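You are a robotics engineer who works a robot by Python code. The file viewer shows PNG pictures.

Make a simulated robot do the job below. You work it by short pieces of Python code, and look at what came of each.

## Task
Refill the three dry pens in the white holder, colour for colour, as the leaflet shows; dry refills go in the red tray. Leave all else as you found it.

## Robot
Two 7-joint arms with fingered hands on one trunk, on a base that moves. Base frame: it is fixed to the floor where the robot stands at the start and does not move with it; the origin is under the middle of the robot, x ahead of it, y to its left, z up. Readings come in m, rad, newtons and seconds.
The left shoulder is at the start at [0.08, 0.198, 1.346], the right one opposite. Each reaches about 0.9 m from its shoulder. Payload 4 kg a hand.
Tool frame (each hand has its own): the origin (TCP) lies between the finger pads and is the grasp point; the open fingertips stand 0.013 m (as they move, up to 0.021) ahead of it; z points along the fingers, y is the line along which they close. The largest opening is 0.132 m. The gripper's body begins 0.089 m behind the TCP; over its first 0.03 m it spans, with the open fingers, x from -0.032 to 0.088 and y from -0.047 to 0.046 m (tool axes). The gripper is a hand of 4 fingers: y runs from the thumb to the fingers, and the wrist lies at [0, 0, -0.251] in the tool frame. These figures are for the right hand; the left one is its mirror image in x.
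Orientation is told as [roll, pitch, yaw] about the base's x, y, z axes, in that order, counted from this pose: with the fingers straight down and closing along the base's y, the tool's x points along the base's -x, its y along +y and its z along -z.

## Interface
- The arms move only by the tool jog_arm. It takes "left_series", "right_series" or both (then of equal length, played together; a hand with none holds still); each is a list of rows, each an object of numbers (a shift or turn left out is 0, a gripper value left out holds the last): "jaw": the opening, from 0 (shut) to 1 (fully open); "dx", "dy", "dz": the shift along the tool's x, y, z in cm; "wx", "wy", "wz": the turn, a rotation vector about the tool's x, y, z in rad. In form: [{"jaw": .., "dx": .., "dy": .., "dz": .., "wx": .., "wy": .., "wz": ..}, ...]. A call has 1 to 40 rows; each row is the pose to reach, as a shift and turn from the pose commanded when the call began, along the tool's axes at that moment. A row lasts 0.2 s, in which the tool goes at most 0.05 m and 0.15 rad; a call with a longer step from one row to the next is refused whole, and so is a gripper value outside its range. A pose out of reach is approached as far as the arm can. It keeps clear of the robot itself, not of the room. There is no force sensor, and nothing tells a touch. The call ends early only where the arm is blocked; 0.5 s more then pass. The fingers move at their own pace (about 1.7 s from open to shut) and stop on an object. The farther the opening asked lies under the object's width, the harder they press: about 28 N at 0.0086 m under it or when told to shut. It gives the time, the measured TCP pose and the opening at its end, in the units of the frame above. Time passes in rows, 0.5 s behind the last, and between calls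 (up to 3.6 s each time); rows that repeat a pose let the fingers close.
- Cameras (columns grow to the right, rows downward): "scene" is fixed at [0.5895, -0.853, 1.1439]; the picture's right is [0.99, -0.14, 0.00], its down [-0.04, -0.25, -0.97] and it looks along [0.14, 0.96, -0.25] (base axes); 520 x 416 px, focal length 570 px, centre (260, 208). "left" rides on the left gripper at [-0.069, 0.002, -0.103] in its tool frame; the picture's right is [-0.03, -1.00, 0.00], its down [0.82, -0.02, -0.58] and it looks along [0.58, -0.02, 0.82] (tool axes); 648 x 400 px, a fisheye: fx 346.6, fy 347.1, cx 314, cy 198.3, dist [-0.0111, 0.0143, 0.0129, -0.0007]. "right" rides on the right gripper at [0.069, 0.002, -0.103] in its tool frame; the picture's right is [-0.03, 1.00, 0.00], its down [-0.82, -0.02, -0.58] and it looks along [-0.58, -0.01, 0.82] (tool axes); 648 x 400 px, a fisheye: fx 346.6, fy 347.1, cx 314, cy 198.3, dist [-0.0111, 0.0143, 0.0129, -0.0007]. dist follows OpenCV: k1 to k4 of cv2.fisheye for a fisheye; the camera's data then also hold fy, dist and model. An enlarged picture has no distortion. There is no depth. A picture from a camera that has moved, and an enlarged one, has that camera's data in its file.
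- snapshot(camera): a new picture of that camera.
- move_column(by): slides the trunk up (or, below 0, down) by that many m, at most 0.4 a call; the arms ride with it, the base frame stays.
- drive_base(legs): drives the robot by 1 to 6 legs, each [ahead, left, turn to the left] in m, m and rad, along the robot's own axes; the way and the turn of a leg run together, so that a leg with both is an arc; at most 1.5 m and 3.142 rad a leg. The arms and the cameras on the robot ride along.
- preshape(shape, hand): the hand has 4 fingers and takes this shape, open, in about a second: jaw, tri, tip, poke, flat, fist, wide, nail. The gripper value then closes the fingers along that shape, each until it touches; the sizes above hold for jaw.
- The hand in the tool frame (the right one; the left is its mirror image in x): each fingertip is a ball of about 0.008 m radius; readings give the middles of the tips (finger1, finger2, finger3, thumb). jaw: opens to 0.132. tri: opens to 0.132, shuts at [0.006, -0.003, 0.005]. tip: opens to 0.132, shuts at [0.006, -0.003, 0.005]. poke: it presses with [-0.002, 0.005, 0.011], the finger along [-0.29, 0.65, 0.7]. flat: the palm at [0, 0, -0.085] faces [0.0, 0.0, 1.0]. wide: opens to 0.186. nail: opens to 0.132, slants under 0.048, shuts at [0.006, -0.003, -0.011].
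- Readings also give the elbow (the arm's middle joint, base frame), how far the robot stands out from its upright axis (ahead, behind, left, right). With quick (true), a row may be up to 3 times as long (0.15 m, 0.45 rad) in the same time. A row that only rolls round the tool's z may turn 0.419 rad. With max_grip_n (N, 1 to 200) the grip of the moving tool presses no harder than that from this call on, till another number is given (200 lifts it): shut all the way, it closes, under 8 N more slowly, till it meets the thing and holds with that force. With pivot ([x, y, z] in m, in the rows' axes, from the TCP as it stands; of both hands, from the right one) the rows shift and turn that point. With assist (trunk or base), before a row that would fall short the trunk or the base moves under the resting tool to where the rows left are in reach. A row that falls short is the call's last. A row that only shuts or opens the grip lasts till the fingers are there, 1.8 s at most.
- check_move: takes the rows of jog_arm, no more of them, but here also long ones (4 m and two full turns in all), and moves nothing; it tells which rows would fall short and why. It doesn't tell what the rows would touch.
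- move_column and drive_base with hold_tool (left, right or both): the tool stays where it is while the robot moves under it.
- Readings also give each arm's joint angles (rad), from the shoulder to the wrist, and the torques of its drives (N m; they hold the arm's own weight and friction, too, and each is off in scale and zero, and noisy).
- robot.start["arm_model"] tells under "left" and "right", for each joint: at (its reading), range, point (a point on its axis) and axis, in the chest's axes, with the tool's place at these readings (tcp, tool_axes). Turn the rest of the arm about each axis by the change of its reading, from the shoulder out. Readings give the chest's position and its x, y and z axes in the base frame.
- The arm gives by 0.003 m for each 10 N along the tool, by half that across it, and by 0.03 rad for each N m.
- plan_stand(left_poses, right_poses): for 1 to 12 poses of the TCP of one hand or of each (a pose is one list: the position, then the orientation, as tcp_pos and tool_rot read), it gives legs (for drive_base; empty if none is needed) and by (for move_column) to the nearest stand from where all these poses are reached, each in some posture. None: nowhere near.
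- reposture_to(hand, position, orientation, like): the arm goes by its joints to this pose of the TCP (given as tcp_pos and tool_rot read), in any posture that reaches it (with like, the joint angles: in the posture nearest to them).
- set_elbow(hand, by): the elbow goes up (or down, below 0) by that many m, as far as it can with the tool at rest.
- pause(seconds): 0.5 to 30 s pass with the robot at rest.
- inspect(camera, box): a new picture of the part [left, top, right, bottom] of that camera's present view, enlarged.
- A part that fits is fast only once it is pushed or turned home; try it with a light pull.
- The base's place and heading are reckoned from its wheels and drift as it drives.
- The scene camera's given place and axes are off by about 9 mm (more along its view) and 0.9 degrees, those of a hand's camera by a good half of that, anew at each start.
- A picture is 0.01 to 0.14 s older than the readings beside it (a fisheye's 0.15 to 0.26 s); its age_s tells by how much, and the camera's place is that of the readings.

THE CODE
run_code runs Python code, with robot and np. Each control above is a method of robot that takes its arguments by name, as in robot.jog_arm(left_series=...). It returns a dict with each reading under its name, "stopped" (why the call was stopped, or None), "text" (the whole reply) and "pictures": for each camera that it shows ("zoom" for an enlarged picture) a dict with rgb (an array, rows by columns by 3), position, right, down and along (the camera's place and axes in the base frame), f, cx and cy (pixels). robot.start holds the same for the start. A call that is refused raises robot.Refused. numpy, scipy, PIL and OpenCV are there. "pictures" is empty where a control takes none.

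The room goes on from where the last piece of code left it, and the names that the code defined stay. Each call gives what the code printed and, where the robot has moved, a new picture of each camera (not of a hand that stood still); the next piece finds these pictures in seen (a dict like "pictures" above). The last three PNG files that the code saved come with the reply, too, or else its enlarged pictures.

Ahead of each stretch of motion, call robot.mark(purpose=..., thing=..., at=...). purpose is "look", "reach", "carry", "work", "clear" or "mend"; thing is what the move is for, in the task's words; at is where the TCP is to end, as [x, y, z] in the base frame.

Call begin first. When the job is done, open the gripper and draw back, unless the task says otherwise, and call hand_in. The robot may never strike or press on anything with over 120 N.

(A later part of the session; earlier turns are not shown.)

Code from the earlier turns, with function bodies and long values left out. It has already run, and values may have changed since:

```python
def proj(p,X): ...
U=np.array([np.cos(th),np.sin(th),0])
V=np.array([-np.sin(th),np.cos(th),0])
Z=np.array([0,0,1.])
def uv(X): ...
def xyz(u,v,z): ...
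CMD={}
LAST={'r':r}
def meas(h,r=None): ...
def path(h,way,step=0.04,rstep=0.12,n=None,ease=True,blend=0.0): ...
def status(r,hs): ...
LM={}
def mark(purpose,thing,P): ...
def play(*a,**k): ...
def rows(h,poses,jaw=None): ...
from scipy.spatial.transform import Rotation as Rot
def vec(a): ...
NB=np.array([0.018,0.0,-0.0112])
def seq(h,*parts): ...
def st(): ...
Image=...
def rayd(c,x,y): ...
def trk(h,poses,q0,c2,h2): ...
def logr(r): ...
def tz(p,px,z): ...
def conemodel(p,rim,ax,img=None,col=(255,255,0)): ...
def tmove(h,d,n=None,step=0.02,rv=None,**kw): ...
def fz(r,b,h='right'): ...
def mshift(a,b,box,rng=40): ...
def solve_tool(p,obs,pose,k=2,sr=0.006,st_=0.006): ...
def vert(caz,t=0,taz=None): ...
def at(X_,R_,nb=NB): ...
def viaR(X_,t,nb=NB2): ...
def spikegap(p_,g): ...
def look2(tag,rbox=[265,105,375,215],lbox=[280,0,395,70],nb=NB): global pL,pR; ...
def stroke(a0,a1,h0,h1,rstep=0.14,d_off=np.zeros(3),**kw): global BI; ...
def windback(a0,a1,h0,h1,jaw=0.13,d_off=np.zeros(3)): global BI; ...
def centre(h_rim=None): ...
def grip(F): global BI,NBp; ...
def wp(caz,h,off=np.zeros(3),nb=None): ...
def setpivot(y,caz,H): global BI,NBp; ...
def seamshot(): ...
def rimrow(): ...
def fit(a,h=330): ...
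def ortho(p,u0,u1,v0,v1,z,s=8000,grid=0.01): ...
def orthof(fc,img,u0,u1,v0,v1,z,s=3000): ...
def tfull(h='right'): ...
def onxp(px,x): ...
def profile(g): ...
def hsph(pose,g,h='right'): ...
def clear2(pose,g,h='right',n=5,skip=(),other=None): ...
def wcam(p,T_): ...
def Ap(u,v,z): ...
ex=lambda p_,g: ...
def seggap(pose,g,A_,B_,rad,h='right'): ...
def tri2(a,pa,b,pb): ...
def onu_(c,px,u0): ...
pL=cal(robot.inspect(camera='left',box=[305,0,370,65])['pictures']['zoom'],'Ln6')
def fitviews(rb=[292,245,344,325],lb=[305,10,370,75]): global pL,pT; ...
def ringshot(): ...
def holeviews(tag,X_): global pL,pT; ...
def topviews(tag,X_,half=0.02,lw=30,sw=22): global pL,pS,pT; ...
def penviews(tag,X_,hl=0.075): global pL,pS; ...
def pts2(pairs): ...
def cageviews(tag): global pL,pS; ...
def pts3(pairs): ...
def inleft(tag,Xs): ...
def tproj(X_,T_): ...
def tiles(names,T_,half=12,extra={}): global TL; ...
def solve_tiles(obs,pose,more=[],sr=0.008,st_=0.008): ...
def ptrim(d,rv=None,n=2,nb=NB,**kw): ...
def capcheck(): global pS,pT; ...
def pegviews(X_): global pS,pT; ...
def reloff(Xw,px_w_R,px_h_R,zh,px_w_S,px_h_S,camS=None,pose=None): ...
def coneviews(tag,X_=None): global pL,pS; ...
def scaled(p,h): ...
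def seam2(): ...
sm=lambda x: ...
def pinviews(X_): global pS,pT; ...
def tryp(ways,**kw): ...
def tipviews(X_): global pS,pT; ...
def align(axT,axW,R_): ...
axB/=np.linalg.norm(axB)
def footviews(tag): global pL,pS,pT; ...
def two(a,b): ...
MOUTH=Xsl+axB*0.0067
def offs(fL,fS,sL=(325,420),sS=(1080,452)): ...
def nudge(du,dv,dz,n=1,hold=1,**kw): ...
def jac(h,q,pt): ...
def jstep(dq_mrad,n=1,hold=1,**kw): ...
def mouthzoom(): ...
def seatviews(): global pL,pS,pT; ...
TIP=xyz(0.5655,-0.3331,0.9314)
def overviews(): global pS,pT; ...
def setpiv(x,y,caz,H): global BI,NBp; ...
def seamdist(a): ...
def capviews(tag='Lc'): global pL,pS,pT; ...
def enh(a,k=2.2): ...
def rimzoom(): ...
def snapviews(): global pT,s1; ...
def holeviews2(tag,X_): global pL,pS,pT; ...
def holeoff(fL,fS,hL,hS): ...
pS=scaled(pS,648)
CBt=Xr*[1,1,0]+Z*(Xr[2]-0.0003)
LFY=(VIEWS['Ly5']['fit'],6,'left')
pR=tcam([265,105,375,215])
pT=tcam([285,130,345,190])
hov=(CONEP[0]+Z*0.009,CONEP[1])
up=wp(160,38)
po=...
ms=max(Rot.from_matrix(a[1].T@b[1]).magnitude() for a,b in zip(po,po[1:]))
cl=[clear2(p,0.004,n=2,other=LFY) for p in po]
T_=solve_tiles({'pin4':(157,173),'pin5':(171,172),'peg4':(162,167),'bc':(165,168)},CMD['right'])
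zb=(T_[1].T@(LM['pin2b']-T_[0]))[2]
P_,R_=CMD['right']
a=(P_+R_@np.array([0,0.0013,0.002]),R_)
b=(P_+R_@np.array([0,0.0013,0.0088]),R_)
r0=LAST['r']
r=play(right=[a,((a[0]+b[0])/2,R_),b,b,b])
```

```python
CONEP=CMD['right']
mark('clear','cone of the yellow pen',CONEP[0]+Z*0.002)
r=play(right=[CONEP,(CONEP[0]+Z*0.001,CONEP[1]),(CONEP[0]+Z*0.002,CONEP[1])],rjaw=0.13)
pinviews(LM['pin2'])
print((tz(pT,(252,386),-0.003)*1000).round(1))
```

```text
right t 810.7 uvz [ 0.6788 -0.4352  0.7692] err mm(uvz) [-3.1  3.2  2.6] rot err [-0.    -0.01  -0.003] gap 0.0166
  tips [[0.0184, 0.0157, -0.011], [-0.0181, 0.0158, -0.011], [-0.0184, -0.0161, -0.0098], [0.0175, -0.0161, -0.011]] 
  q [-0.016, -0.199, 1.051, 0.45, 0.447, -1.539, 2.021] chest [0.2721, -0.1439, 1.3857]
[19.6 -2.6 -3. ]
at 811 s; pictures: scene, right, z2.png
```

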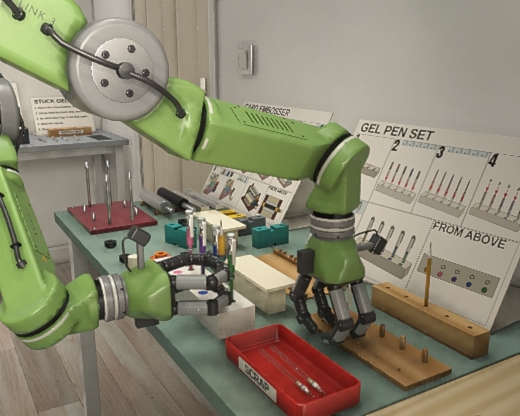

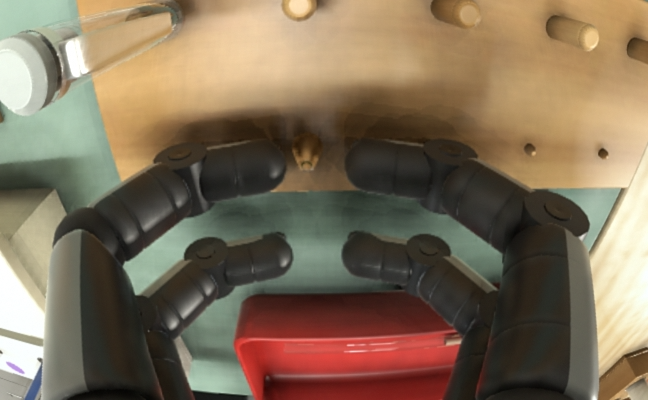

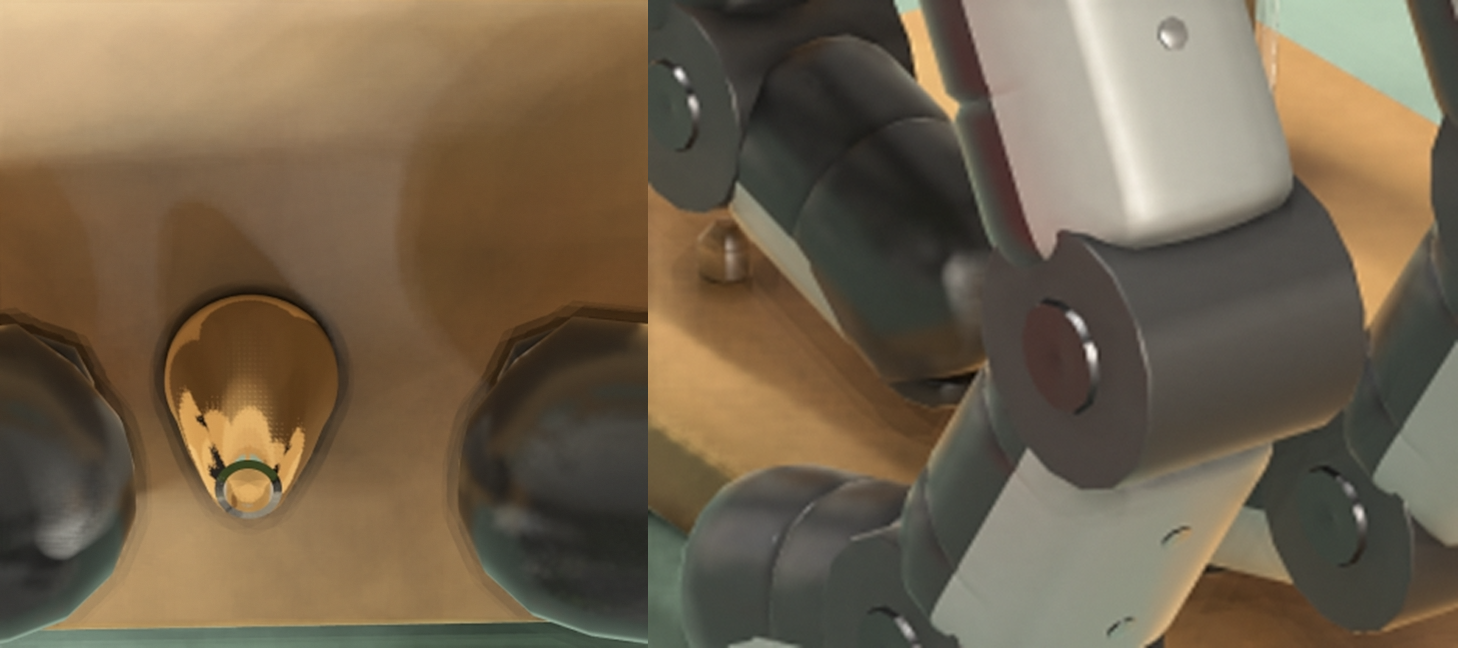

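```python
CONEG=(CONEP[0]+CONEP[1]@np.array([0.0019,-0.0019,0]),CONEP[1])
coneviews('y3a');pL1,pS1=pL,pS
import shutil;shutil.copy('z1.png','z2.png')
cageviews('y3b')
print(uv(TIP),uv(MOUTH),axB,uv(CBt))
```

```text
left true [ 0.5727 -0.3331  0.845 ] ['dotg', 'dotp', 'dotk', 'FAk', 'Bp', 'Bk', 'By']
left true [ 0.5727 -0.3331  0.845 ]
[ 0.5655 -0.3331  0.9314] [ 0.5654 -0.3332  0.916 ] [-0.0062 -0.0089  0.9999] [ 0.5645 -0.333   0.9141]
at 811 s; pictures: z2.png, z1.png
```

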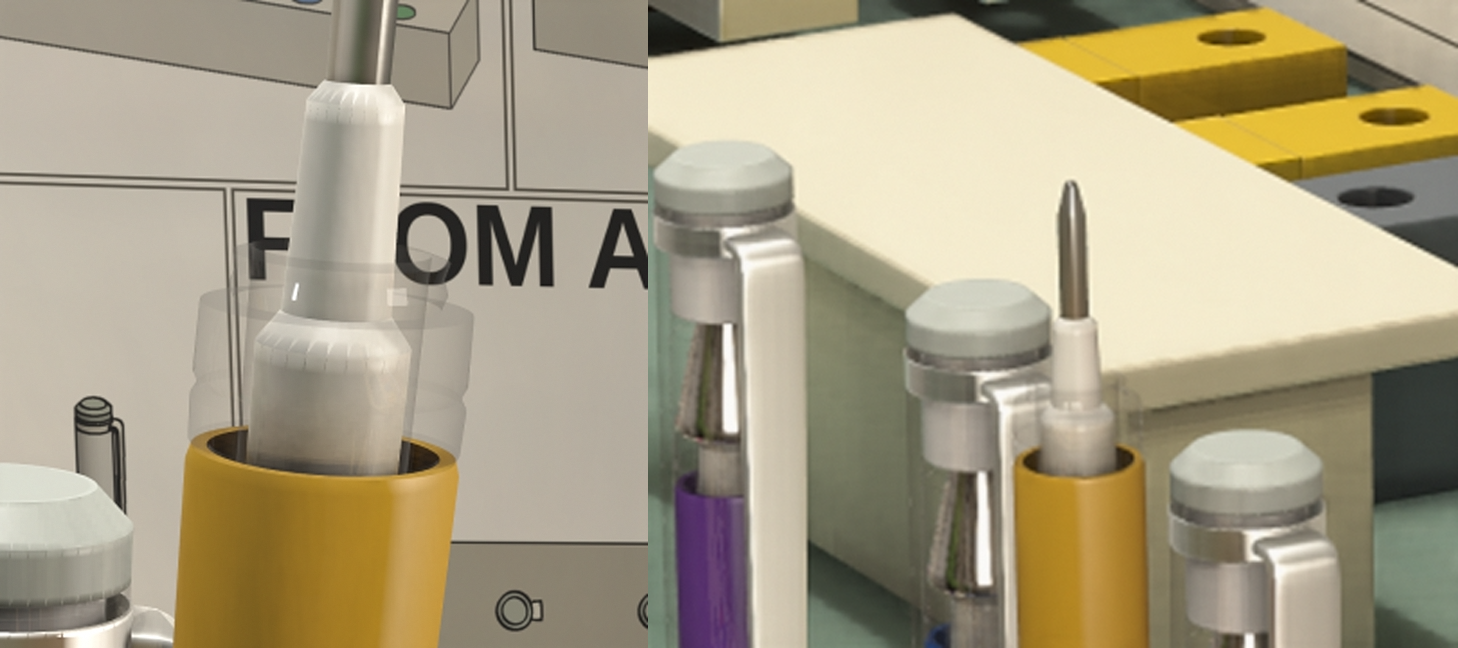

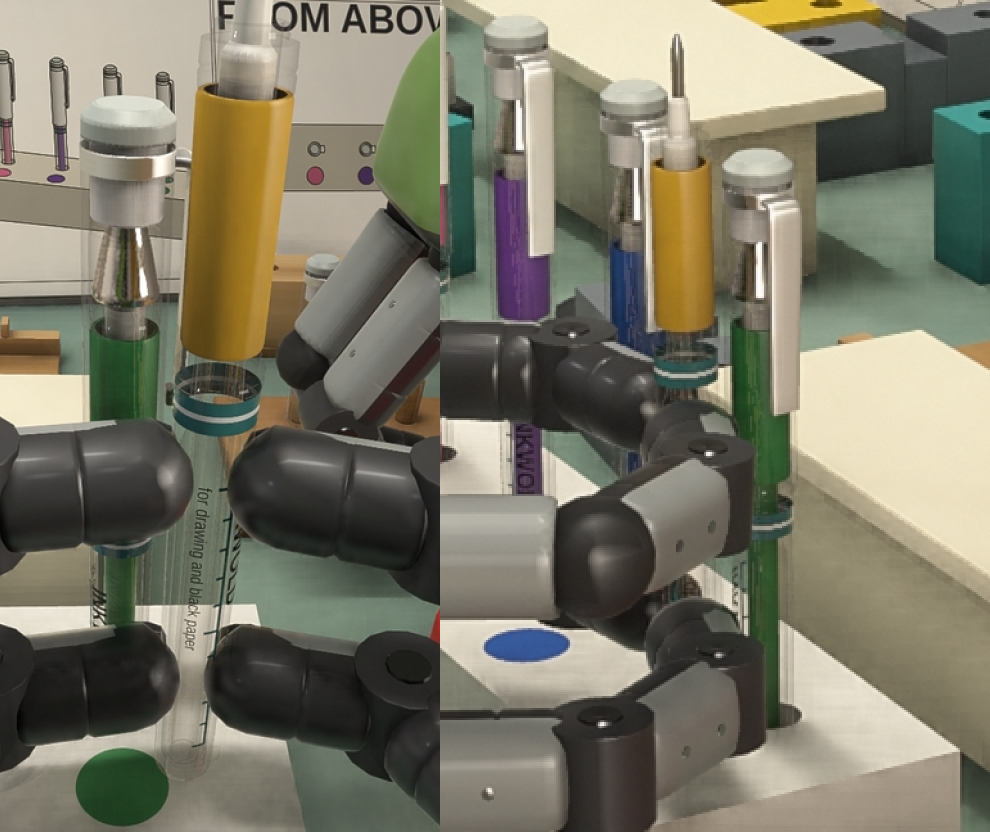

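```python
Xs=pts3([((245,92),(681,163)),((218,398),(686,369)),((224,345),(685,325))]);inleft('y3b',Xs)
axY=Xs[0]-Xs[1];print(np.linalg.norm(axY));axY/=np.linalg.norm(axY);print('axis uvz',np.round([axY@U,axY@V,axY[2]],4))
pL,pS=pL1,pS1
Xsl,e=two((323,451),(1080,460));Xw,e2=two((360,84),(1076,320));print(uv(Xsl),e,uv(Xw),e2)
o,d=rayd(pS,1071-648,181);t=((Xw-o)@V)/(d@V);print('tip',uv(o+d*t))
seatY=pL1['rgb'].copy()
```

```text
[ 0.5649 -0.3342  0.9089] tool [-63.9  -2.5  -7.9]
[ 0.5654 -0.3343  0.8728] tool [-27.7  -2.   -7.4]
[ 0.5652 -0.3344  0.8805] tool [-35.4  -2.3  -7.6]
0.036115679889153846
axis uvz [-0.0118  0.0005  0.9999]
[ 0.5649 -0.3343  0.909 ] 0.65 [ 0.5647 -0.3345  0.9204] 0.94
tip [ 0.5645 -0.3345  0.931 ]
at 811 s; pictures: none, as the robot has not moved
```

```python
CBt=xyz(0.5648,-0.3342,0.9143);TIP=xyz(0.5645,-0.3344,0.931);MOUTH=xyz(0.5648,-0.3342,0.9157);axB=axY
NBp=np.array([0.018,-0.0007,NB[2]]);BI=vec([-1.8,3.8,1.3])/1000
tg=wp(90,12.2);P_,R_=CMD['right']
po=seq('right',([(P_+Z*0.035,R_),at(xyz(0.69,-0.428,0.87),vert(12)),at(xyz(0.62,-0.38,0.955),vert(60)),wp(90,42),tg],dict(step=0.03,rstep=0.14,blend=0.9)))
ms=max(Rot.from_matrix(a[1].T@b[1]).magnitude() for a,b in zip(po,po[1:]));print(len(po),ms)
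for p in po: print(uv(p[0]+p[1]@NB).round(3),clear2(p,0.017,n=2,other=LFY))
c2,h2,q=st();Q,E=trk('right',po,q['right'],c2,h2);print(np.max(E),Q[-1].round(2))
```

```text
18 0.13446063291130222
[ 0.7   -0.438  0.782] {'board': 7.0, 'table': 13.4}
[ 0.7   -0.438  0.794] {'board': 19.0, 'table': 25.4}
[ 0.699 -0.437  0.814] {'board': 38.8, 'tray': 40.7}
[ 0.695 -0.433  0.841] {'tray': 56.6, 'pegs': 62.1}
[ 0.689 -0.428  0.865] {'green': 64.5, 'tray': 75.3}
[ 0.68  -0.42   0.883] {'green': 56.6, 'other': 80.3}
[ 0.669 -0.412  0.897] {'green': 53.3, 'other': 76.8}
[ 0.658 -0.404  0.91 ] {'green': 54.2, 'other': 75.9}
[ 0.647 -0.397  0.924] {'green': 52.5, 'other': 77.5}
[ 0.635 -0.389  0.938] {'green': 52.5, 'other': 82.3}
[ 0.623 -0.381  0.949] {'green': 55.6, 'other': 87.8}
[ 0.61  -0.372  0.955] {'green': 55.5, 'other': 87.5}
[ 0.597 -0.361  0.955] {'green': 50.0, 'other': 82.4}
[ 0.583 -0.35   0.955] {'green': 46.7, 'blue': 75.9}
[ 0.572 -0.342  0.95 ] {'green': 40.6, 'other': 64.4}
[ 0.567 -0.338  0.941] {'green': 31.3, 'other': 54.5}
[ 0.567 -0.338  0.929] {'green': 19.8, 'other': 46.8}
[ 0.567 -0.338  0.925] {'green': 15.9, 'other': 44.4}
1.1416184845231974e-06 [-0.28 -0.9   1.53  1.06  0.7  -2.07  0.96]
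at 811 s; pictures: none, as the robot has not moved
```

```python
mark('reach','dry refill of the yellow pen',tg[0])
r=play(right=po+[tg]*3)
look2('y3c',lbox=[285,0,400,70])
```

```text
right t 815.1 uvz [ 0.5635 -0.351   0.915 ] err mm(uvz) [-3.8  5.   1. ] rot err [-0.002 -0.012 -0.005] gap 0.0166
  tips [[0.0184, 0.0157, -0.011], [-0.0181, 0.0158, -0.011], [-0.0184, -0.0161, -0.0098], [0.0175, -0.0161, -0.011]] 
  q [-0.304, -0.96, 1.578, 1.052, 0.675, -2.046, 0.976] chest [0.2726, -0.1427, 1.3839]
left true [ 0.5725 -0.333   0.8451]
at 815 s; pictures: scene, right, z1.png
```

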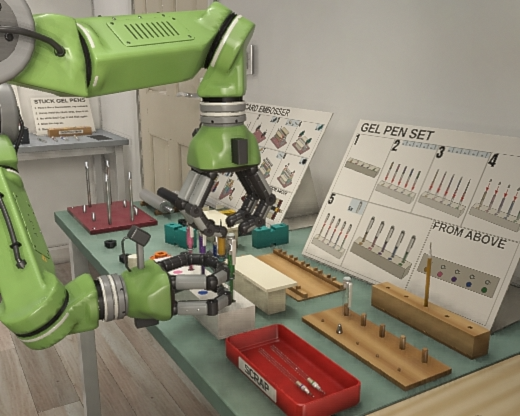

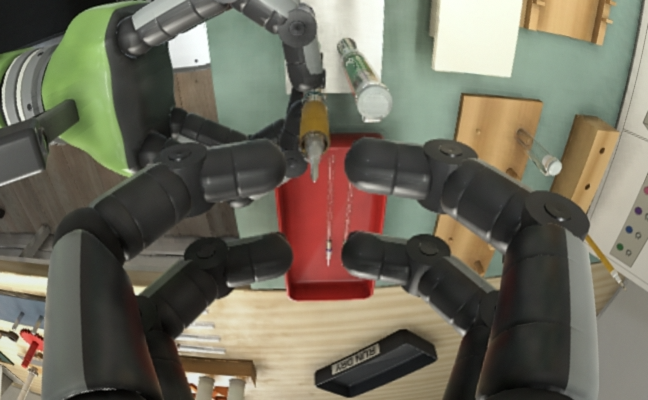

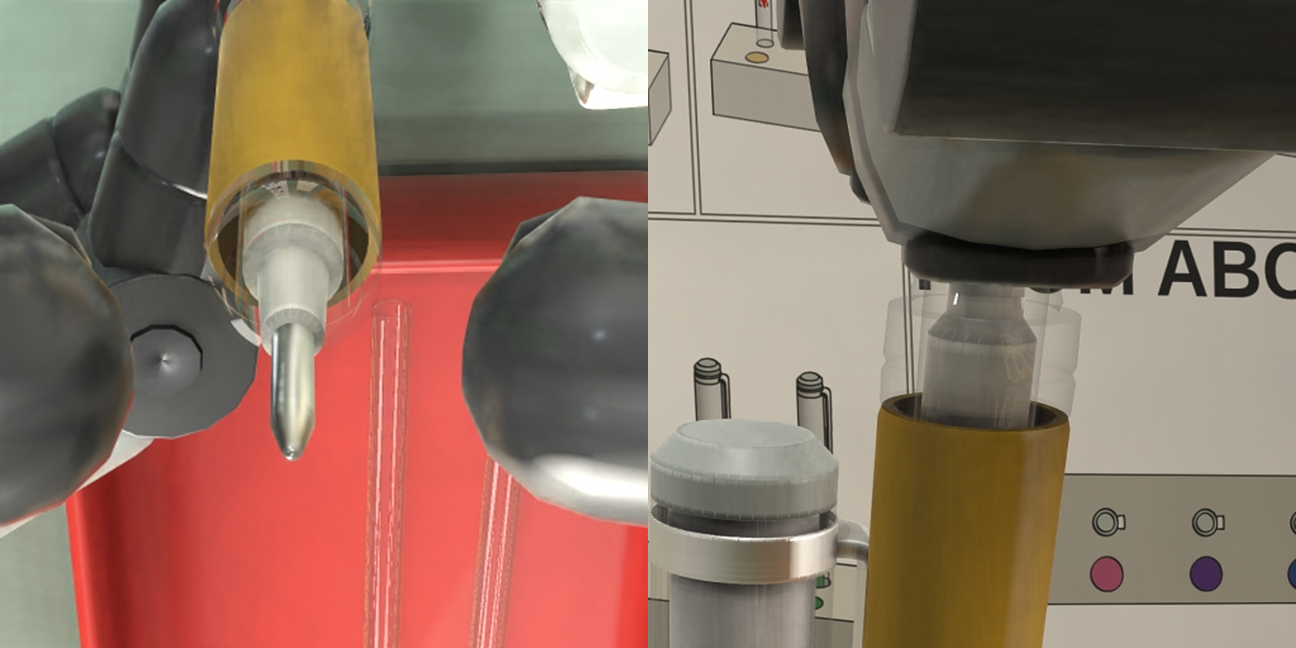

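```python
for z in(-0.0157,-0.017,-0.018,-0.019,-0.020): print(z,(tz(pR,(291,457),z)*1000).round(1),(tz(pR,(293,330),z+0.0106)*1000).round(1),(tz(pR,(293,238),z+0.022)*1000).round(1))
tipviews(TIP)
```

```text
-0.0157 [ 15.5  -0.5 -15.7] [16.8 -0.4 -5.1] [16.6 -0.4  6.3]
-0.017 [ 16.4  -0.5 -17. ] [17.5 -0.4 -6.4] [17.3 -0.4  5. ]
-0.018 [ 17.   -0.5 -18. ] [18.1 -0.4 -7.4] [17.8 -0.4  4. ]
-0.019 [ 17.6  -0.5 -19. ] [18.6 -0.4 -8.4] [18.3 -0.4  3. ]
-0.02 [ 18.3  -0.5 -20. ] [19.2 -0.4 -9.4] [18.7 -0.4  2. ]
at 815 s; pictures: z1.png
```

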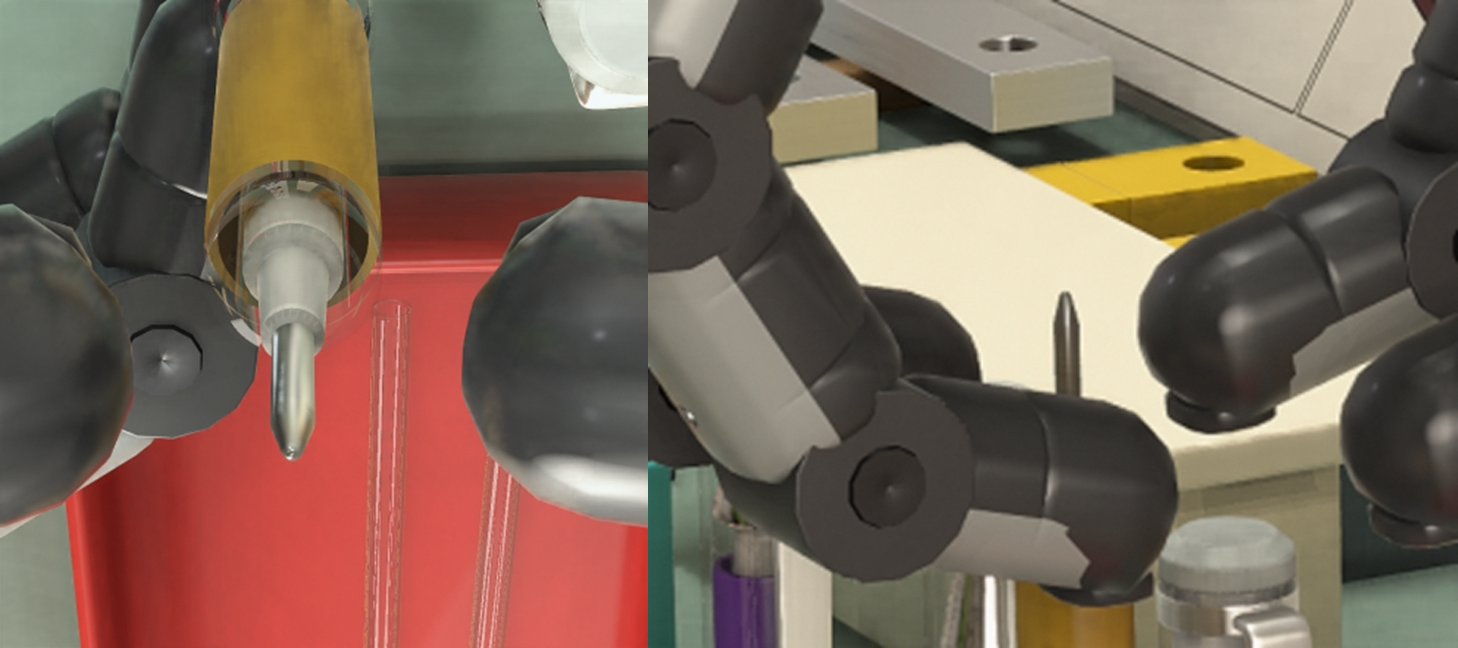

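```python
ptrim([-1.4,0,-0.8],n=1,quiet=True)
t=grip(10)
look2('y3d',lbox=[285,0,400,70])
```

```text
tips [[17.8, 6.3, -11.5], [-17.6, 6.2, -10.8], [-18.5, -6.2, -10.9], [19.1, -7.8, -11.9]]
left true [ 0.5723 -0.3331  0.8453]
at 817 s; pictures: scene, right, z1.png
```

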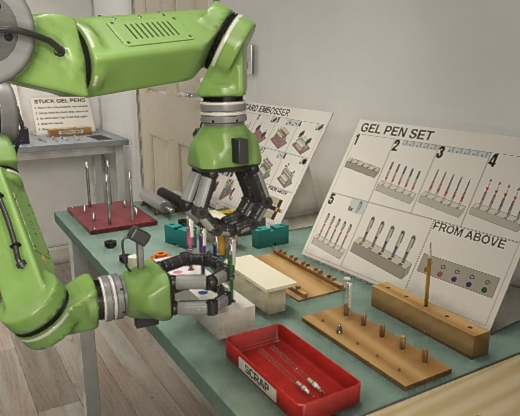

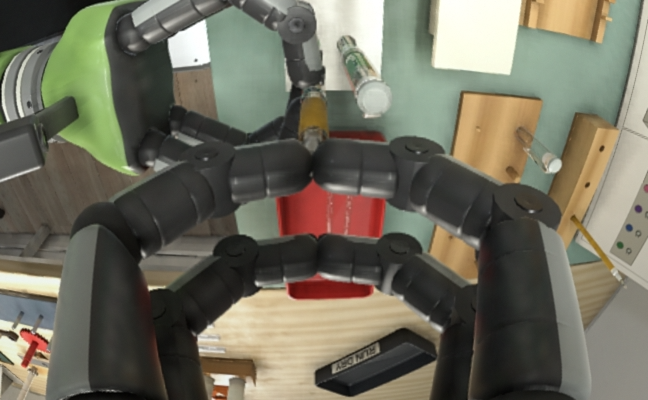

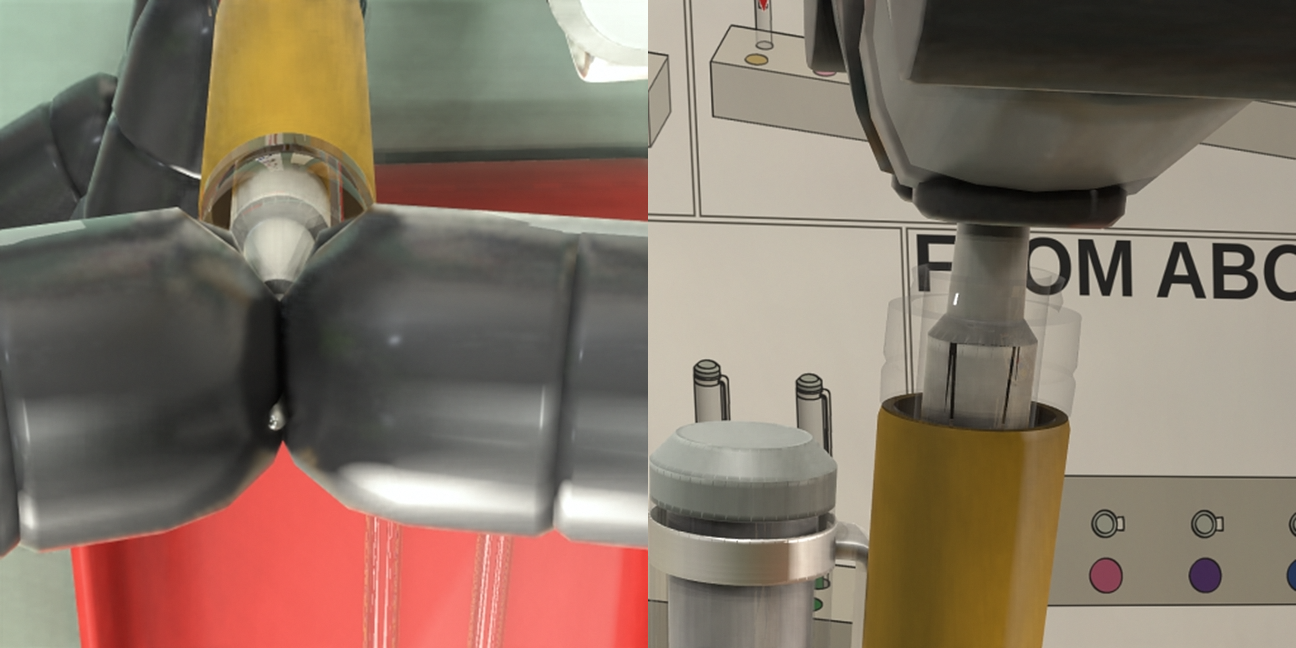

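```python
P_,R_=CMD['right']
tg=(P_+axB*0.122,R_)
po=seq('right',([(P_+axB*0.008,R_)],dict(n=2,ease=False)),([tg],dict(step=0.018)))
c2,h2,q=st();Q,E=trk('right',po,q['right'],c2,h2);print(len(po),np.max(E),Q[-1].round(2))
mark('carry','dry refill of the yellow pen',tg[0])
r=play(right=po+[tg]*2)
footviews('y3e')
```

```text
10 4.796649449931683e-06 [-0.27 -0.89  1.66  1.27  1.22 -2.78  1.47]
right t 819.9 uvz [ 0.5628 -0.3535  1.0379] err mm(uvz) [-3.1  3.8  1.1] rot err [-0.001 -0.013 -0.005] gap 0.0
  tips [[0.0178, 0.0063, -0.0115], [-0.0176, 0.0062, -0.0108], [-0.0185, -0.0062, -0.0109], [0.0188, -0.0084, -0.011]] 
  q [-0.304, -0.93, 1.679, 1.288, 1.173, -2.74, 1.468] chest [0.2727, -0.1426, 1.3839]
left true [ 0.5726 -0.333   0.8451]
at 820 s; pictures: scene, right, z1.png
```

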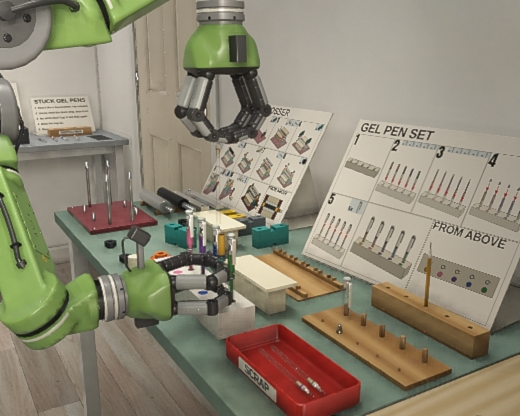

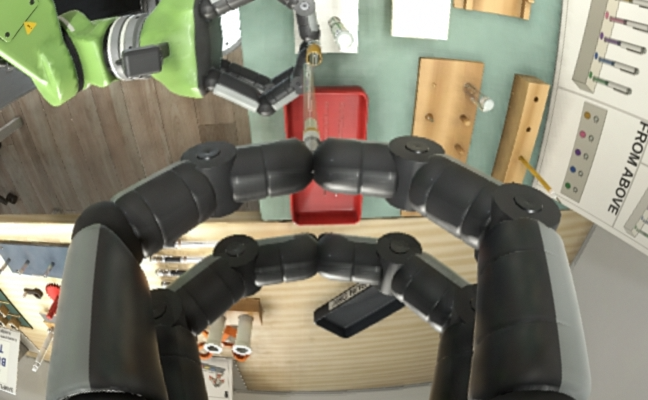

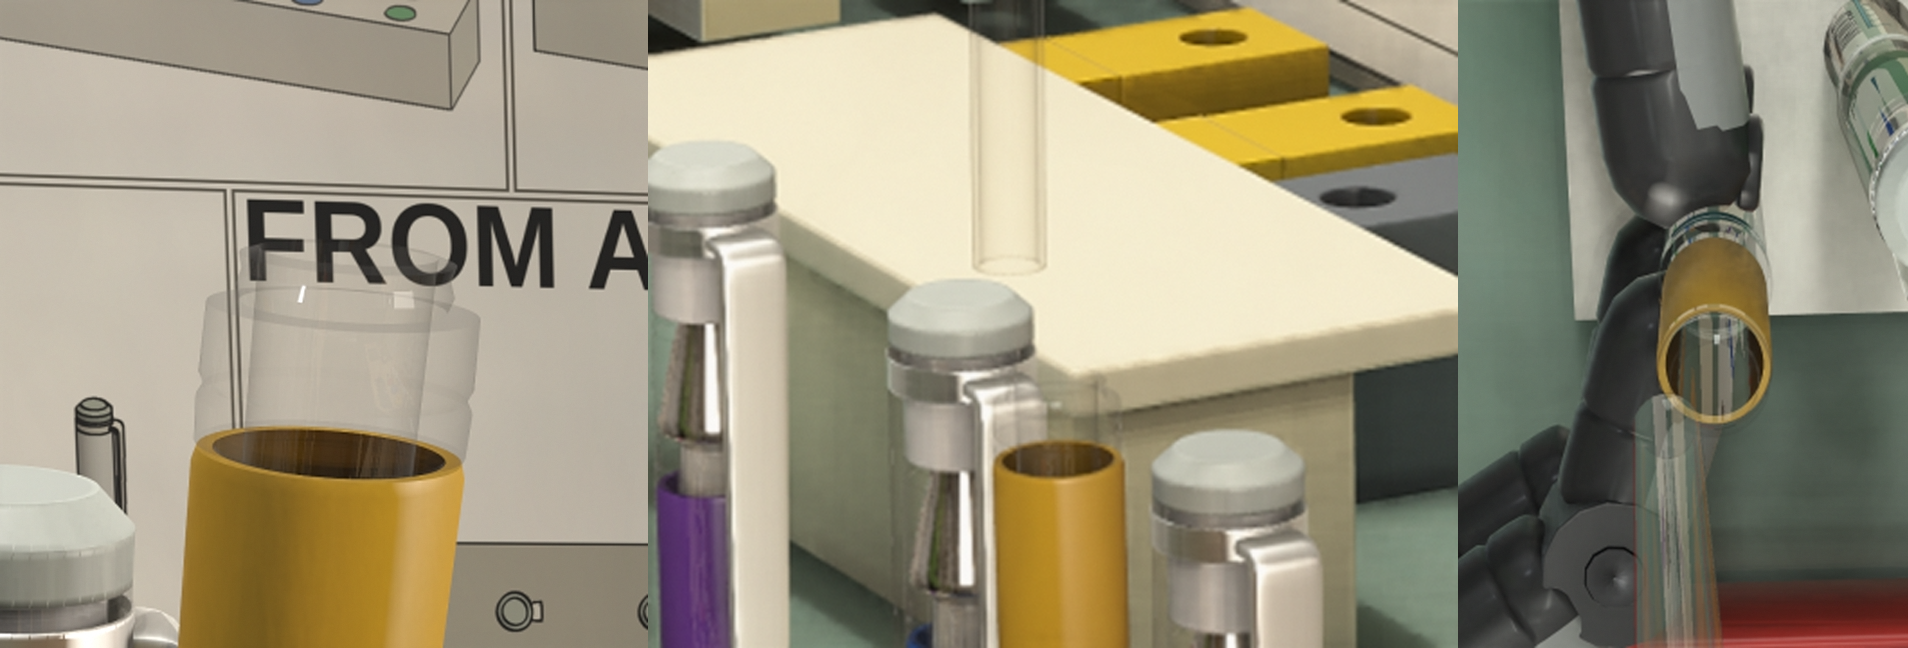

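```python
fT=tz(pT,(306,425),0.1125);print((fT*1000).round(1))
P_,R_=CMD['right'];F0=P_+R_@fT;print(uv(F0))
def footway(ws): return [(X_-R2@fT,R2) for X_,R2 in ws]
uY=0.557+0.002
way=footway([(F0+vec([0.01,-0.035,0]),vert(90,0)),(xyz(0.580,-0.44,0.87),vert(90,5)),(xyz(0.568,-0.44,0.80),vert(90,25)),(xyz(uY,-0.422,0.771),vert(90,56))])
po=path('right',way,step=0.035,rstep=0.13,blend=0.8)
print(len(po),max(Rot.from_matrix(a[1].T@b[1]).magnitude() for a,b in zip(po,po[1:])),max(np.linalg.norm(a[0]-b[0]) for a,b in zip(po,po[1:])))
c2,h2,q=st();Q,E=trk('right',po,q['right'],c2,h2);print(np.max(E),Q[-1].round(2))
for p,qq in zip(po,Q): print(uv(p[0]+p[1]@fT).round(3),uv(p[0]+p[1]@NB).round(3),clear2(p,0.002,n=3,other=LFY),qq.round(2))
print([k for k in ('capA','capB') if k in globals()])
```

```text
[ 17.9  -4.7 112.5]
[ 0.5612 -0.3394  0.9243]
14 0.12293599269249224 0.03298237252231208
2.6150284798257144e-06 [ 0.79  0.11  0.48  0.62  1.68 -2.54  0.22]
[ 0.563 -0.345  0.924] [ 0.567 -0.345  1.048] {'other': 134.8, 'green': 138.2, 'blue': 150.1} [-0.25 -0.89  1.66  1.27  1.22 -2.78  1.45]
[ 0.567 -0.362  0.923] [ 0.572 -0.362  1.047] {'other': 139.0, 'green': 139.2, 'blue': 156.3} [-0.2  -0.88  1.64  1.28  1.23 -2.79  1.4 ]
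[ 0.572 -0.386  0.914] [ 0.577 -0.387  1.037] {'green': 137.0, 'other': 141.4, 'blue': 162.2} [-0.1  -0.84  1.57  1.31  1.24 -2.79  1.31]
[ 0.576 -0.409  0.896] [ 0.581 -0.414  1.019] {'green': 133.5, 'other': 142.2, 'blue': 167.3} [ 0.02 -0.77  1.45  1.35  1.25 -2.75  1.18]
[ 0.578 -0.431  0.876] [ 0.583 -0.44   0.999] {'green': 134.9, 'other': 139.7, 'blue': 175.6} [ 0.12 -0.7   1.33  1.38  1.24 -2.71  1.05]
[ 0.577 -0.439  0.853] [ 0.582 -0.46   0.975] {'other': 128.8, 'green': 136.4, 'tray': 172.6} [ 0.25 -0.64  1.21  1.38  1.28 -2.65  0.9 ]
[ 0.573 -0.439  0.828] [ 0.578 -0.475  0.947] {'other': 117.3, 'green': 138.6, 'tray': 140.0} [ 0.38 -0.57  1.1   1.33  1.34 -2.59  0.75]
[ 0.569 -0.439  0.806] [ 0.574 -0.488  0.92 ] {'tray': 109.1, 'other': 112.6, 'table': 136.9} [ 0.49 -0.48  1.    1.25  1.41 -2.55  0.62]
[ 0.566 -0.435  0.793] [ 0.571 -0.498  0.9  ] {'tray': 84.9, 'table': 112.7, 'other': 113.2} [ 0.58 -0.39  0.93  1.13  1.49 -2.55  0.53]
[ 0.564 -0.43   0.785] [ 0.569 -0.505  0.883] {'tray': 65.0, 'table': 92.8, 'other': 116.2} [ 0.65 -0.3   0.85  1.    1.57 -2.56  0.46]
[ 0.562 -0.426  0.779] [ 0.567 -0.513  0.867] {'tray': 45.3, 'table': 73.1, 'board': 109.7} [ 0.71 -0.17  0.75  0.86  1.64 -2.57  0.39]
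[ 0.56  -0.423  0.774] [ 0.565 -0.519  0.852] {'tray': 27.8, 'table': 55.6, 'board': 95.4} [ 0.76 -0.03  0.63  0.73  1.67 -2.56  0.31]
[ 0.559 -0.422  0.772] [ 0.564 -0.523  0.843] {'tray': 17.3, 'table': 45.1, 'board': 87.6} [ 0.78  0.07  0.52  0.65  1.68 -2.55  0.24]
[ 0.559 -0.422  0.771] [ 0.564 -0.525  0.84 ] {'tray': 13.8, 'table': 41.6, 'board': 85.2} [ 0.79  0.11  0.48  0.62  1.68 -2.54  0.22]
['capA', 'capB']
at 820 s; pictures: none, as the robot has not moved
```

```python
mark('carry','dry refill of the yellow pen',po[-1][0])
r=play(right=po+[po[-1]]*2)
a=robot.inspect(camera='scene',box=[220,290,370,416])['pictures']['zoom']['rgb']
b=robot.inspect(camera='left',box=[420,200,648,360])['pictures']['zoom']['rgb']
Image.fromarray(np.hstack([fit(a,600),fit(b,600)])).save('z1.png')
```

```text
right t 821.5 uvz [ 0.577  -0.4546  0.9916] err mm(uvz) [ 13.3  70.7 172.6] rot err [-0.841 -0.342 -0.004] gap 0.0
  tips [[0.0178, 0.0063, -0.0115], [-0.0176, 0.0062, -0.0108], [-0.0185, -0.0062, -0.0109], [0.0188, -0.0084, -0.011]] 
  q [0.113, -0.782, 1.396, 1.386, 1.185, -2.653, 1.007] chest [0.2729, -0.1429, 1.3839]
at 821 s; pictures: scene, right, z1.png
```

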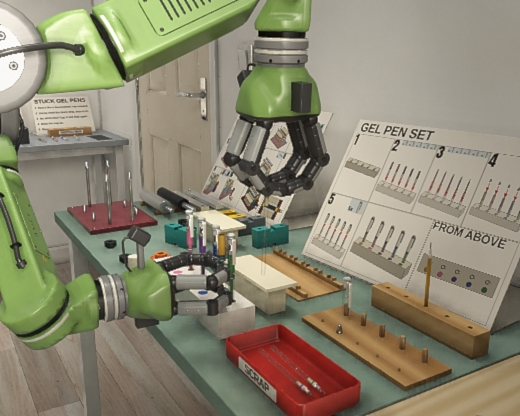

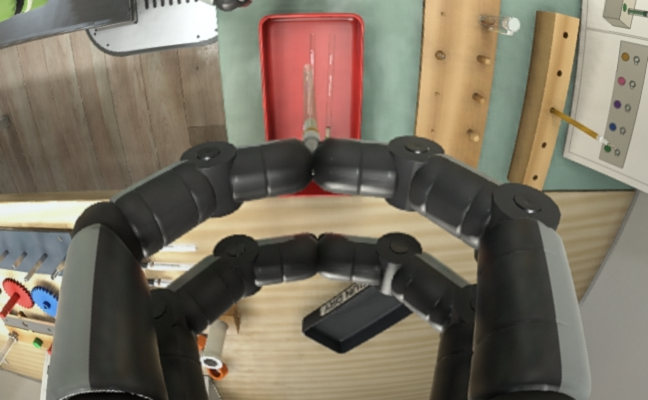

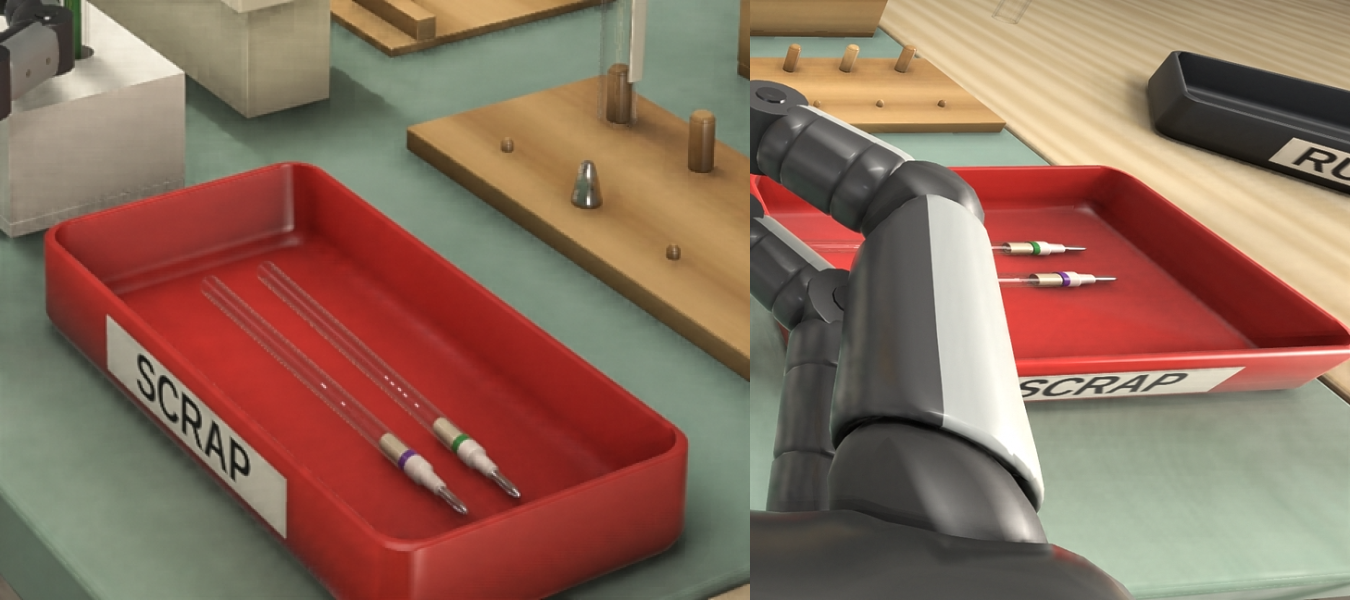

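```python
print(r['stopped']);print(r['text'][:2500]);print(uv(CMD['right'][0]))
```

```text
None
time: 821.5
left_tcp_pos: [0.6541, -0.0986, 0.8442]
left_tool_rot: [-1.369, -1.556, 1.678]
left_finger_gap: 0.0049
left_shape: nail
left_fingertips: [[-0.0173, 0.0084, -0.0112], [0.0178, 0.0094, -0.0107], [0.0188, -0.0101, -0.0108], [-0.0185, -0.0117, -0.0126]]
left_joint angles: [-1.419, -0.11, 0.466, 0.501, 0.922, 1.705, 0.218]
left_joint torques: [0.66, 7.07, 6.16, 3.4, -0.64, 0.09, 0.02]
left_elbow: [0.3136, 0.0082, 1.0736]
right_tcp_pos: [0.7039, -0.2102, 0.9916]
right_tool_rot: [0.009, 0.07, -1.193]
right_finger_gap: 0.0
right_shape: nail
right_fingertips: [[0.0178, 0.0063, -0.0115], [-0.0176, 0.0062, -0.0108], [-0.0185, -0.0062, -0.0109], [0.0188, -0.0084, -0.011]]
right_joint angles: [0.113, -0.782, 1.396, 1.386, 1.185, -2.653, 1.007]
right_joint torques: [0.67, 3.18, 9.74, 5.24, 0.1, 0.16, 0.24]
right_elbow: [0.4205, -0.3005, 1.1496]
right hand out of reach, approached as far as the arm can: row 6 (row 6: the arm would meet the robot's body; short by 0.033 m and 0.087 rad)
right joints allow a turn about the tool's z of: [0.175, -4.189]
trunk travel left (down, up): [-0.794, 0.046]
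robot x, y, heading: [0.269, -0.1447, 0.355]
stands out: [0.443, 0.275, 0.286, 0.292]
chest position: [0.2729, -0.1429, 1.3839]
chest axes: [[0.9374, 0.3484, -0.0008], [-0.3484, 0.9374, 0.0007], [0.001, -0.0004, 1.0]]
[ 0.5637 -0.5253  0.819 ]
at 821 s; pictures: none, as the robot has not moved
```

```python
CMD['right']=po[4];print(uv(po[4][0]),uv(np.array(r['right_tcp_pos'])))
def chk(po):
    o=robot.check_move(right_series=rows('right',po));return o['text']
cands={}
for name,ws in {
 'A':[(xyz(0.590,-0.445,0.85),vert(90,10)),(xyz(0.580,-0.44,0.80),vert(90,25)),(xyz(uY,-0.422,0.771),vert(90,56))],
 'B':[(xyz(0.578,-0.44,0.83),vert(90,8)),(xyz(0.568,-0.44,0.795),vert(90,22)),(xyz(uY,-0.422,0.771),vert(90,56))],
 'C':[(xyz(0.600,-0.45,0.85),vert(90,8)),(xyz(0.606,-0.44,0.80),vert(90,25)),(xyz(0.609,-0.422,0.771),vert(90,56))],
 'D':[(xyz(0.590,-0.45,0.86),vert(90,10)),(xyz(0.585,-0.44,0.80),vert(90,25)),(xyz(0.582,-0.422,0.775),vert(90,56))]}.items():
    p2=path('right',footway(ws),step=0.035,rstep=0.13,blend=0.8);cands[name]=p2;print(name,len(p2),chk(p2))
```

```text
[ 0.5829 -0.4571  0.9865] [ 0.577  -0.4546  0.9916]
A 10 every row is in reach
right fingertips at the last pose, as now bent (base frame): [[0.72, -0.277, 0.844], [0.728, -0.295, 0.815], [0.716, -0.3, 0.814], [0.707, -0.281, 0.845]]
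B 10 every row is in reach
right fingertips at the last pose, as now bent (base frame): [[0.72, -0.277, 0.844], [0.728, -0.295, 0.815], [0.716, -0.3, 0.814], [0.707, -0.281, 0.845]]
C 10 every row is in reach
right fingertips at the last pose, as now bent (base frame): [[0.766, -0.258, 0.845], [0.774, -0.277, 0.815], [0.763, -0.281, 0.815], [0.753, -0.263, 0.845]]
D 10 every row is in reach
right fingertips at the last pose, as now bent (base frame): [[0.741, -0.268, 0.849], [0.749, -0.287, 0.819], [0.738, -0.291, 0.819], [0.728, -0.273, 0.849]]
at 821 s; pictures: scene
```

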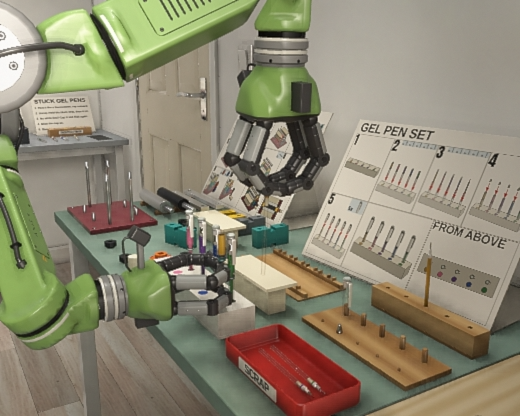

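```python
r=robot.pause(seconds=0.5);logr(r);status(r,['right'])
print(chk(cands['A']))
```

```text
right t 822.0 uvz [ 0.5769 -0.4546  0.9917] err mm(uvz) [-6.   2.5  5.2] rot err [-0.002 -0.013 -0.   ] gap 0.0
  tips [[0.0178, 0.0063, -0.0115], [-0.0176, 0.0062, -0.0108], [-0.0185, -0.0062, -0.0109], [0.0188, -0.0084, -0.011]] 
  q [0.112, -0.782, 1.395, 1.388, 1.183, -2.653, 1.009] chest [0.273, -0.143, 1.3839]
every row is in reach
right fingertips at the last pose, as now bent (base frame): [[0.72, -0.277, 0.844], [0.728, -0.295, 0.815], [0.716, -0.3, 0.814], [0.707, -0.281, 0.845]]
at 822 s; pictures: scene
```

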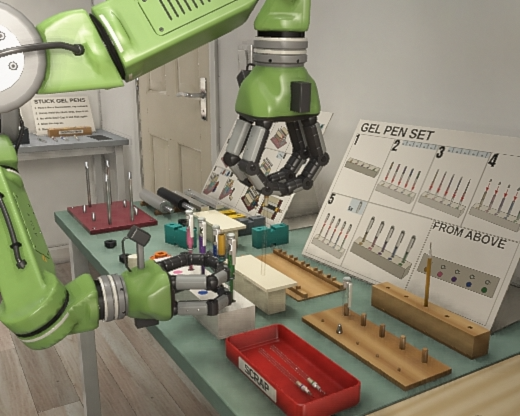

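```python
import types,re
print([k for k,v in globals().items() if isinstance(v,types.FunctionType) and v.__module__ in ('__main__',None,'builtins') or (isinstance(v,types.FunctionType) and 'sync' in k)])
def tipsat(row):
    o=robot.check_move(right_series=[row]);m=re.search(r'\(base frame\): (\[\[.*\]\])',o['text']);return np.array(eval(m.group(1))) if m else None
tp=np.array(r['right_fingertips'])
t0=tipsat(dict(dx=0.0));print(t0,(po[4][0]+tp@po[4][1].T).round(4))
```

```text
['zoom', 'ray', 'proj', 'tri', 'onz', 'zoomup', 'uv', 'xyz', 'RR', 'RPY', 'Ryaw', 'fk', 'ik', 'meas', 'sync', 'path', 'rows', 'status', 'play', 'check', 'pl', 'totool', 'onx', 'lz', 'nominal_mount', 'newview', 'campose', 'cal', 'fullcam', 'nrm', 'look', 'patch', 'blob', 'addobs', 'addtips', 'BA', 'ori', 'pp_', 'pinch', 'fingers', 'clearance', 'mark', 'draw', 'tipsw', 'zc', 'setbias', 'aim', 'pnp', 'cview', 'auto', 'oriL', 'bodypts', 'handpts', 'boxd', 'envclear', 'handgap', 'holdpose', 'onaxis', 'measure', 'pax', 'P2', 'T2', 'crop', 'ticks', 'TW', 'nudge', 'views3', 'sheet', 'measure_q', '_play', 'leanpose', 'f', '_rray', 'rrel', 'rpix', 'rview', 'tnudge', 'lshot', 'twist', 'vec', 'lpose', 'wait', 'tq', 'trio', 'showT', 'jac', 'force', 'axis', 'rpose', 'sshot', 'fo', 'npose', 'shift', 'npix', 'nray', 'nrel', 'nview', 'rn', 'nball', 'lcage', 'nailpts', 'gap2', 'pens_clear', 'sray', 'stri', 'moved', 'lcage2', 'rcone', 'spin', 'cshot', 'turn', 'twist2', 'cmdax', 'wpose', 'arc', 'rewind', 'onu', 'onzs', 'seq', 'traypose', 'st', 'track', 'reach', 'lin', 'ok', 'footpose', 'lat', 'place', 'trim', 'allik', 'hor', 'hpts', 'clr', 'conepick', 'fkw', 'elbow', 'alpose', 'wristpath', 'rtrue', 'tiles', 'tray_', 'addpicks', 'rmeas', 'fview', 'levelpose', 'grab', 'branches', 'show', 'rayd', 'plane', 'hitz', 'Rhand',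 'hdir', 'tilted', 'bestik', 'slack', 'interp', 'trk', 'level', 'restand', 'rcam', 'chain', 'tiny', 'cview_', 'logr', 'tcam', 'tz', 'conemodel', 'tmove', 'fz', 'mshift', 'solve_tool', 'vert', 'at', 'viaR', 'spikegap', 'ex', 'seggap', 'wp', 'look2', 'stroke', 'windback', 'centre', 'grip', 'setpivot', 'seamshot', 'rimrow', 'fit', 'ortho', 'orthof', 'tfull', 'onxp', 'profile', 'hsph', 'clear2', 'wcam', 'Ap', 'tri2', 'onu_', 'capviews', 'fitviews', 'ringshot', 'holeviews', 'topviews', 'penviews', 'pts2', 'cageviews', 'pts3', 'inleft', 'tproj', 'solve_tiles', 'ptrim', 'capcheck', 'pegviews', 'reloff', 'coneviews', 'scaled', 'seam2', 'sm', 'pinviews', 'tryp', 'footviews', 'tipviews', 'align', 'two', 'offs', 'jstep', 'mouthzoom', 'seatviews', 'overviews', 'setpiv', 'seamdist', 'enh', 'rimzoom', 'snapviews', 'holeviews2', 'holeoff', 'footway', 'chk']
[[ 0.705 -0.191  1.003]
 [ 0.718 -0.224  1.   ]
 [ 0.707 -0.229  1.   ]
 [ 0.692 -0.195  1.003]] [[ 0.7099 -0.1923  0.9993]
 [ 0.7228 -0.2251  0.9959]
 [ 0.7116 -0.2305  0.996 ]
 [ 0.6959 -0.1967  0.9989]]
at 822 s; pictures: scene
```

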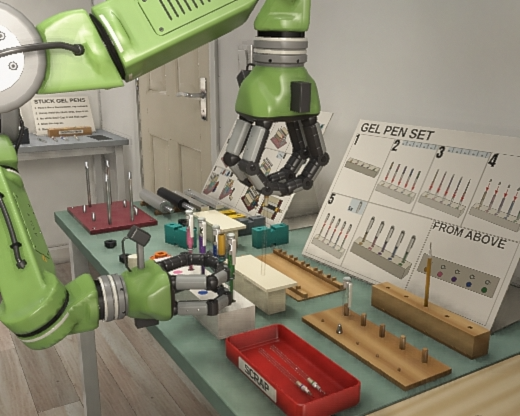

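```python
def getcmd(h,n=14,seed=0):
    rng=np.random.default_rng(seed);tp=np.array(LAST['r'][h+'_fingertips']);A_=[];B_=[]
    for i in range(n):
        d=rng.normal(size=3);d*=rng.uniform(5,12)/np.linalg.norm(d)
        o=robot.check_move(**{h+'_series':[dict(dx=float(d[0]),dy=float(d[1]),dz=float(d[2]))]})
        m=re.search(h+r' fingertips[^\n]*\(base frame\): (\[\[.*\]\])',o['text'])
        if m and 'every row is in reach' in o['text']: A_+=list(tp+d/100);B_+=eval(m.group(1))
    A_=np.array(A_);B_=np.array(B_);R2,_=Rot.align_vectors(B_-B_.mean(0),A_-A_.mean(0));R2=R2.as_matrix();P2_=B_.mean(0)-R2@A_.mean(0)
    print(h,len(A_)//4,'res mm',(np.std(B_-P2_-A_@R2.T)*1000).round(2),'minus my cmd',((uv(P2_)-uv(CMD[h][0]))*1000).round(2),Rot.from_matrix(CMD[h][1].T@R2).as_rotvec().round(4))
    return P2_,R2
GL=getcmd('left');GR=getcmd('right',20)
```

```text
left 13 res mm 0.53 minus my cmd [ 0.87  6.86 -0.57] [-0.0036 -0.0028  0.0003]
right 15 res mm 0.39 minus my cmd [-3.51  3.06  3.9 ] [-0.0101 -0.0067  0.0023]
at 822 s; pictures: scene
```

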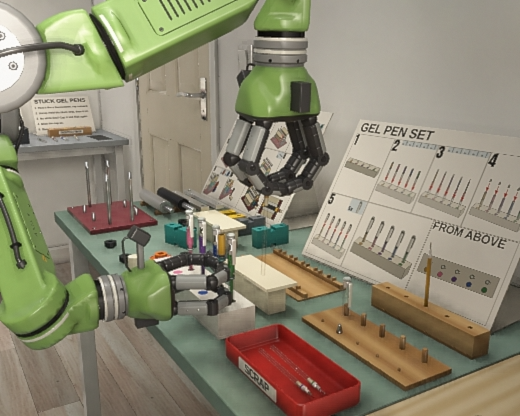

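```python
Pm,Rm=meas('right')
CMD['right']=(Pm-vec([-3.4,3.7,1.3])/1000,po[4][1])
p2=path('right',footway([(xyz(0.588,-0.445,0.85),vert(90,10)),(xyz(0.578,-0.44,0.80),vert(90,25)),(xyz(uY+0.001,-0.422,0.772),vert(90,56))]),step=0.035,rstep=0.13,blend=0.8)
t_=chk(p2);print(t_[:200]);print(clear2(p2[-1],0.002,n=3,other=LFY))
assert 'every row is in reach' in t_
mark('carry','dry refill of the yellow pen',p2[-1][0])
r=play(right=p2+[p2[-1]]*2);print([l for l in r['text'].split('\n') if 'out of reach' in l])
def trayviews():
    a=robot.inspect(camera='scene',box=[220,290,370,416])['pictures']['zoom']['rgb']
    b=robot.inspect(camera='right',box=[260,10,370,120])['pictures']['zoom']['rgb']
    Image.fromarray(np.hstack([fit(a,648),fit(b,648)])).save('z1.png')
trayviews()
```

```text
every row is in reach
right fingertips at the last pose, as now bent (base frame): [[0.723, -0.274, 0.841], [0.73, -0.293, 0.812], [0.719, -0.297, 0.812], [0.71, -0.279, 0.842]]
{'tray': 14.8, 'table': 42.6, 'board': 85.1}
STOPPED stopped in row 3 (right hand): the arm was blocked; the commanded pose is now the measured one
right t 823.3 uvz [ 0.579  -0.4597  0.9811] err mm(uvz) [ 14.3  65.6 161.1] rot err [-0.811 -0.329  0.003] gap 0.0
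  tips [[0.0178, 0.0063, -0.0115], [-0.0176, 0.0062, -0.0108], [-0.0185, -0.0062, -0.0109], [0.0188, -0.0084, -0.011]] 
  q [0.152, -0.742, 1.361, 1.356, 1.203, -2.632, 0.958] chest [0.2726, -0.1428, 1.3841]
[]
at 823 s; pictures: scene, right, z1.png
```

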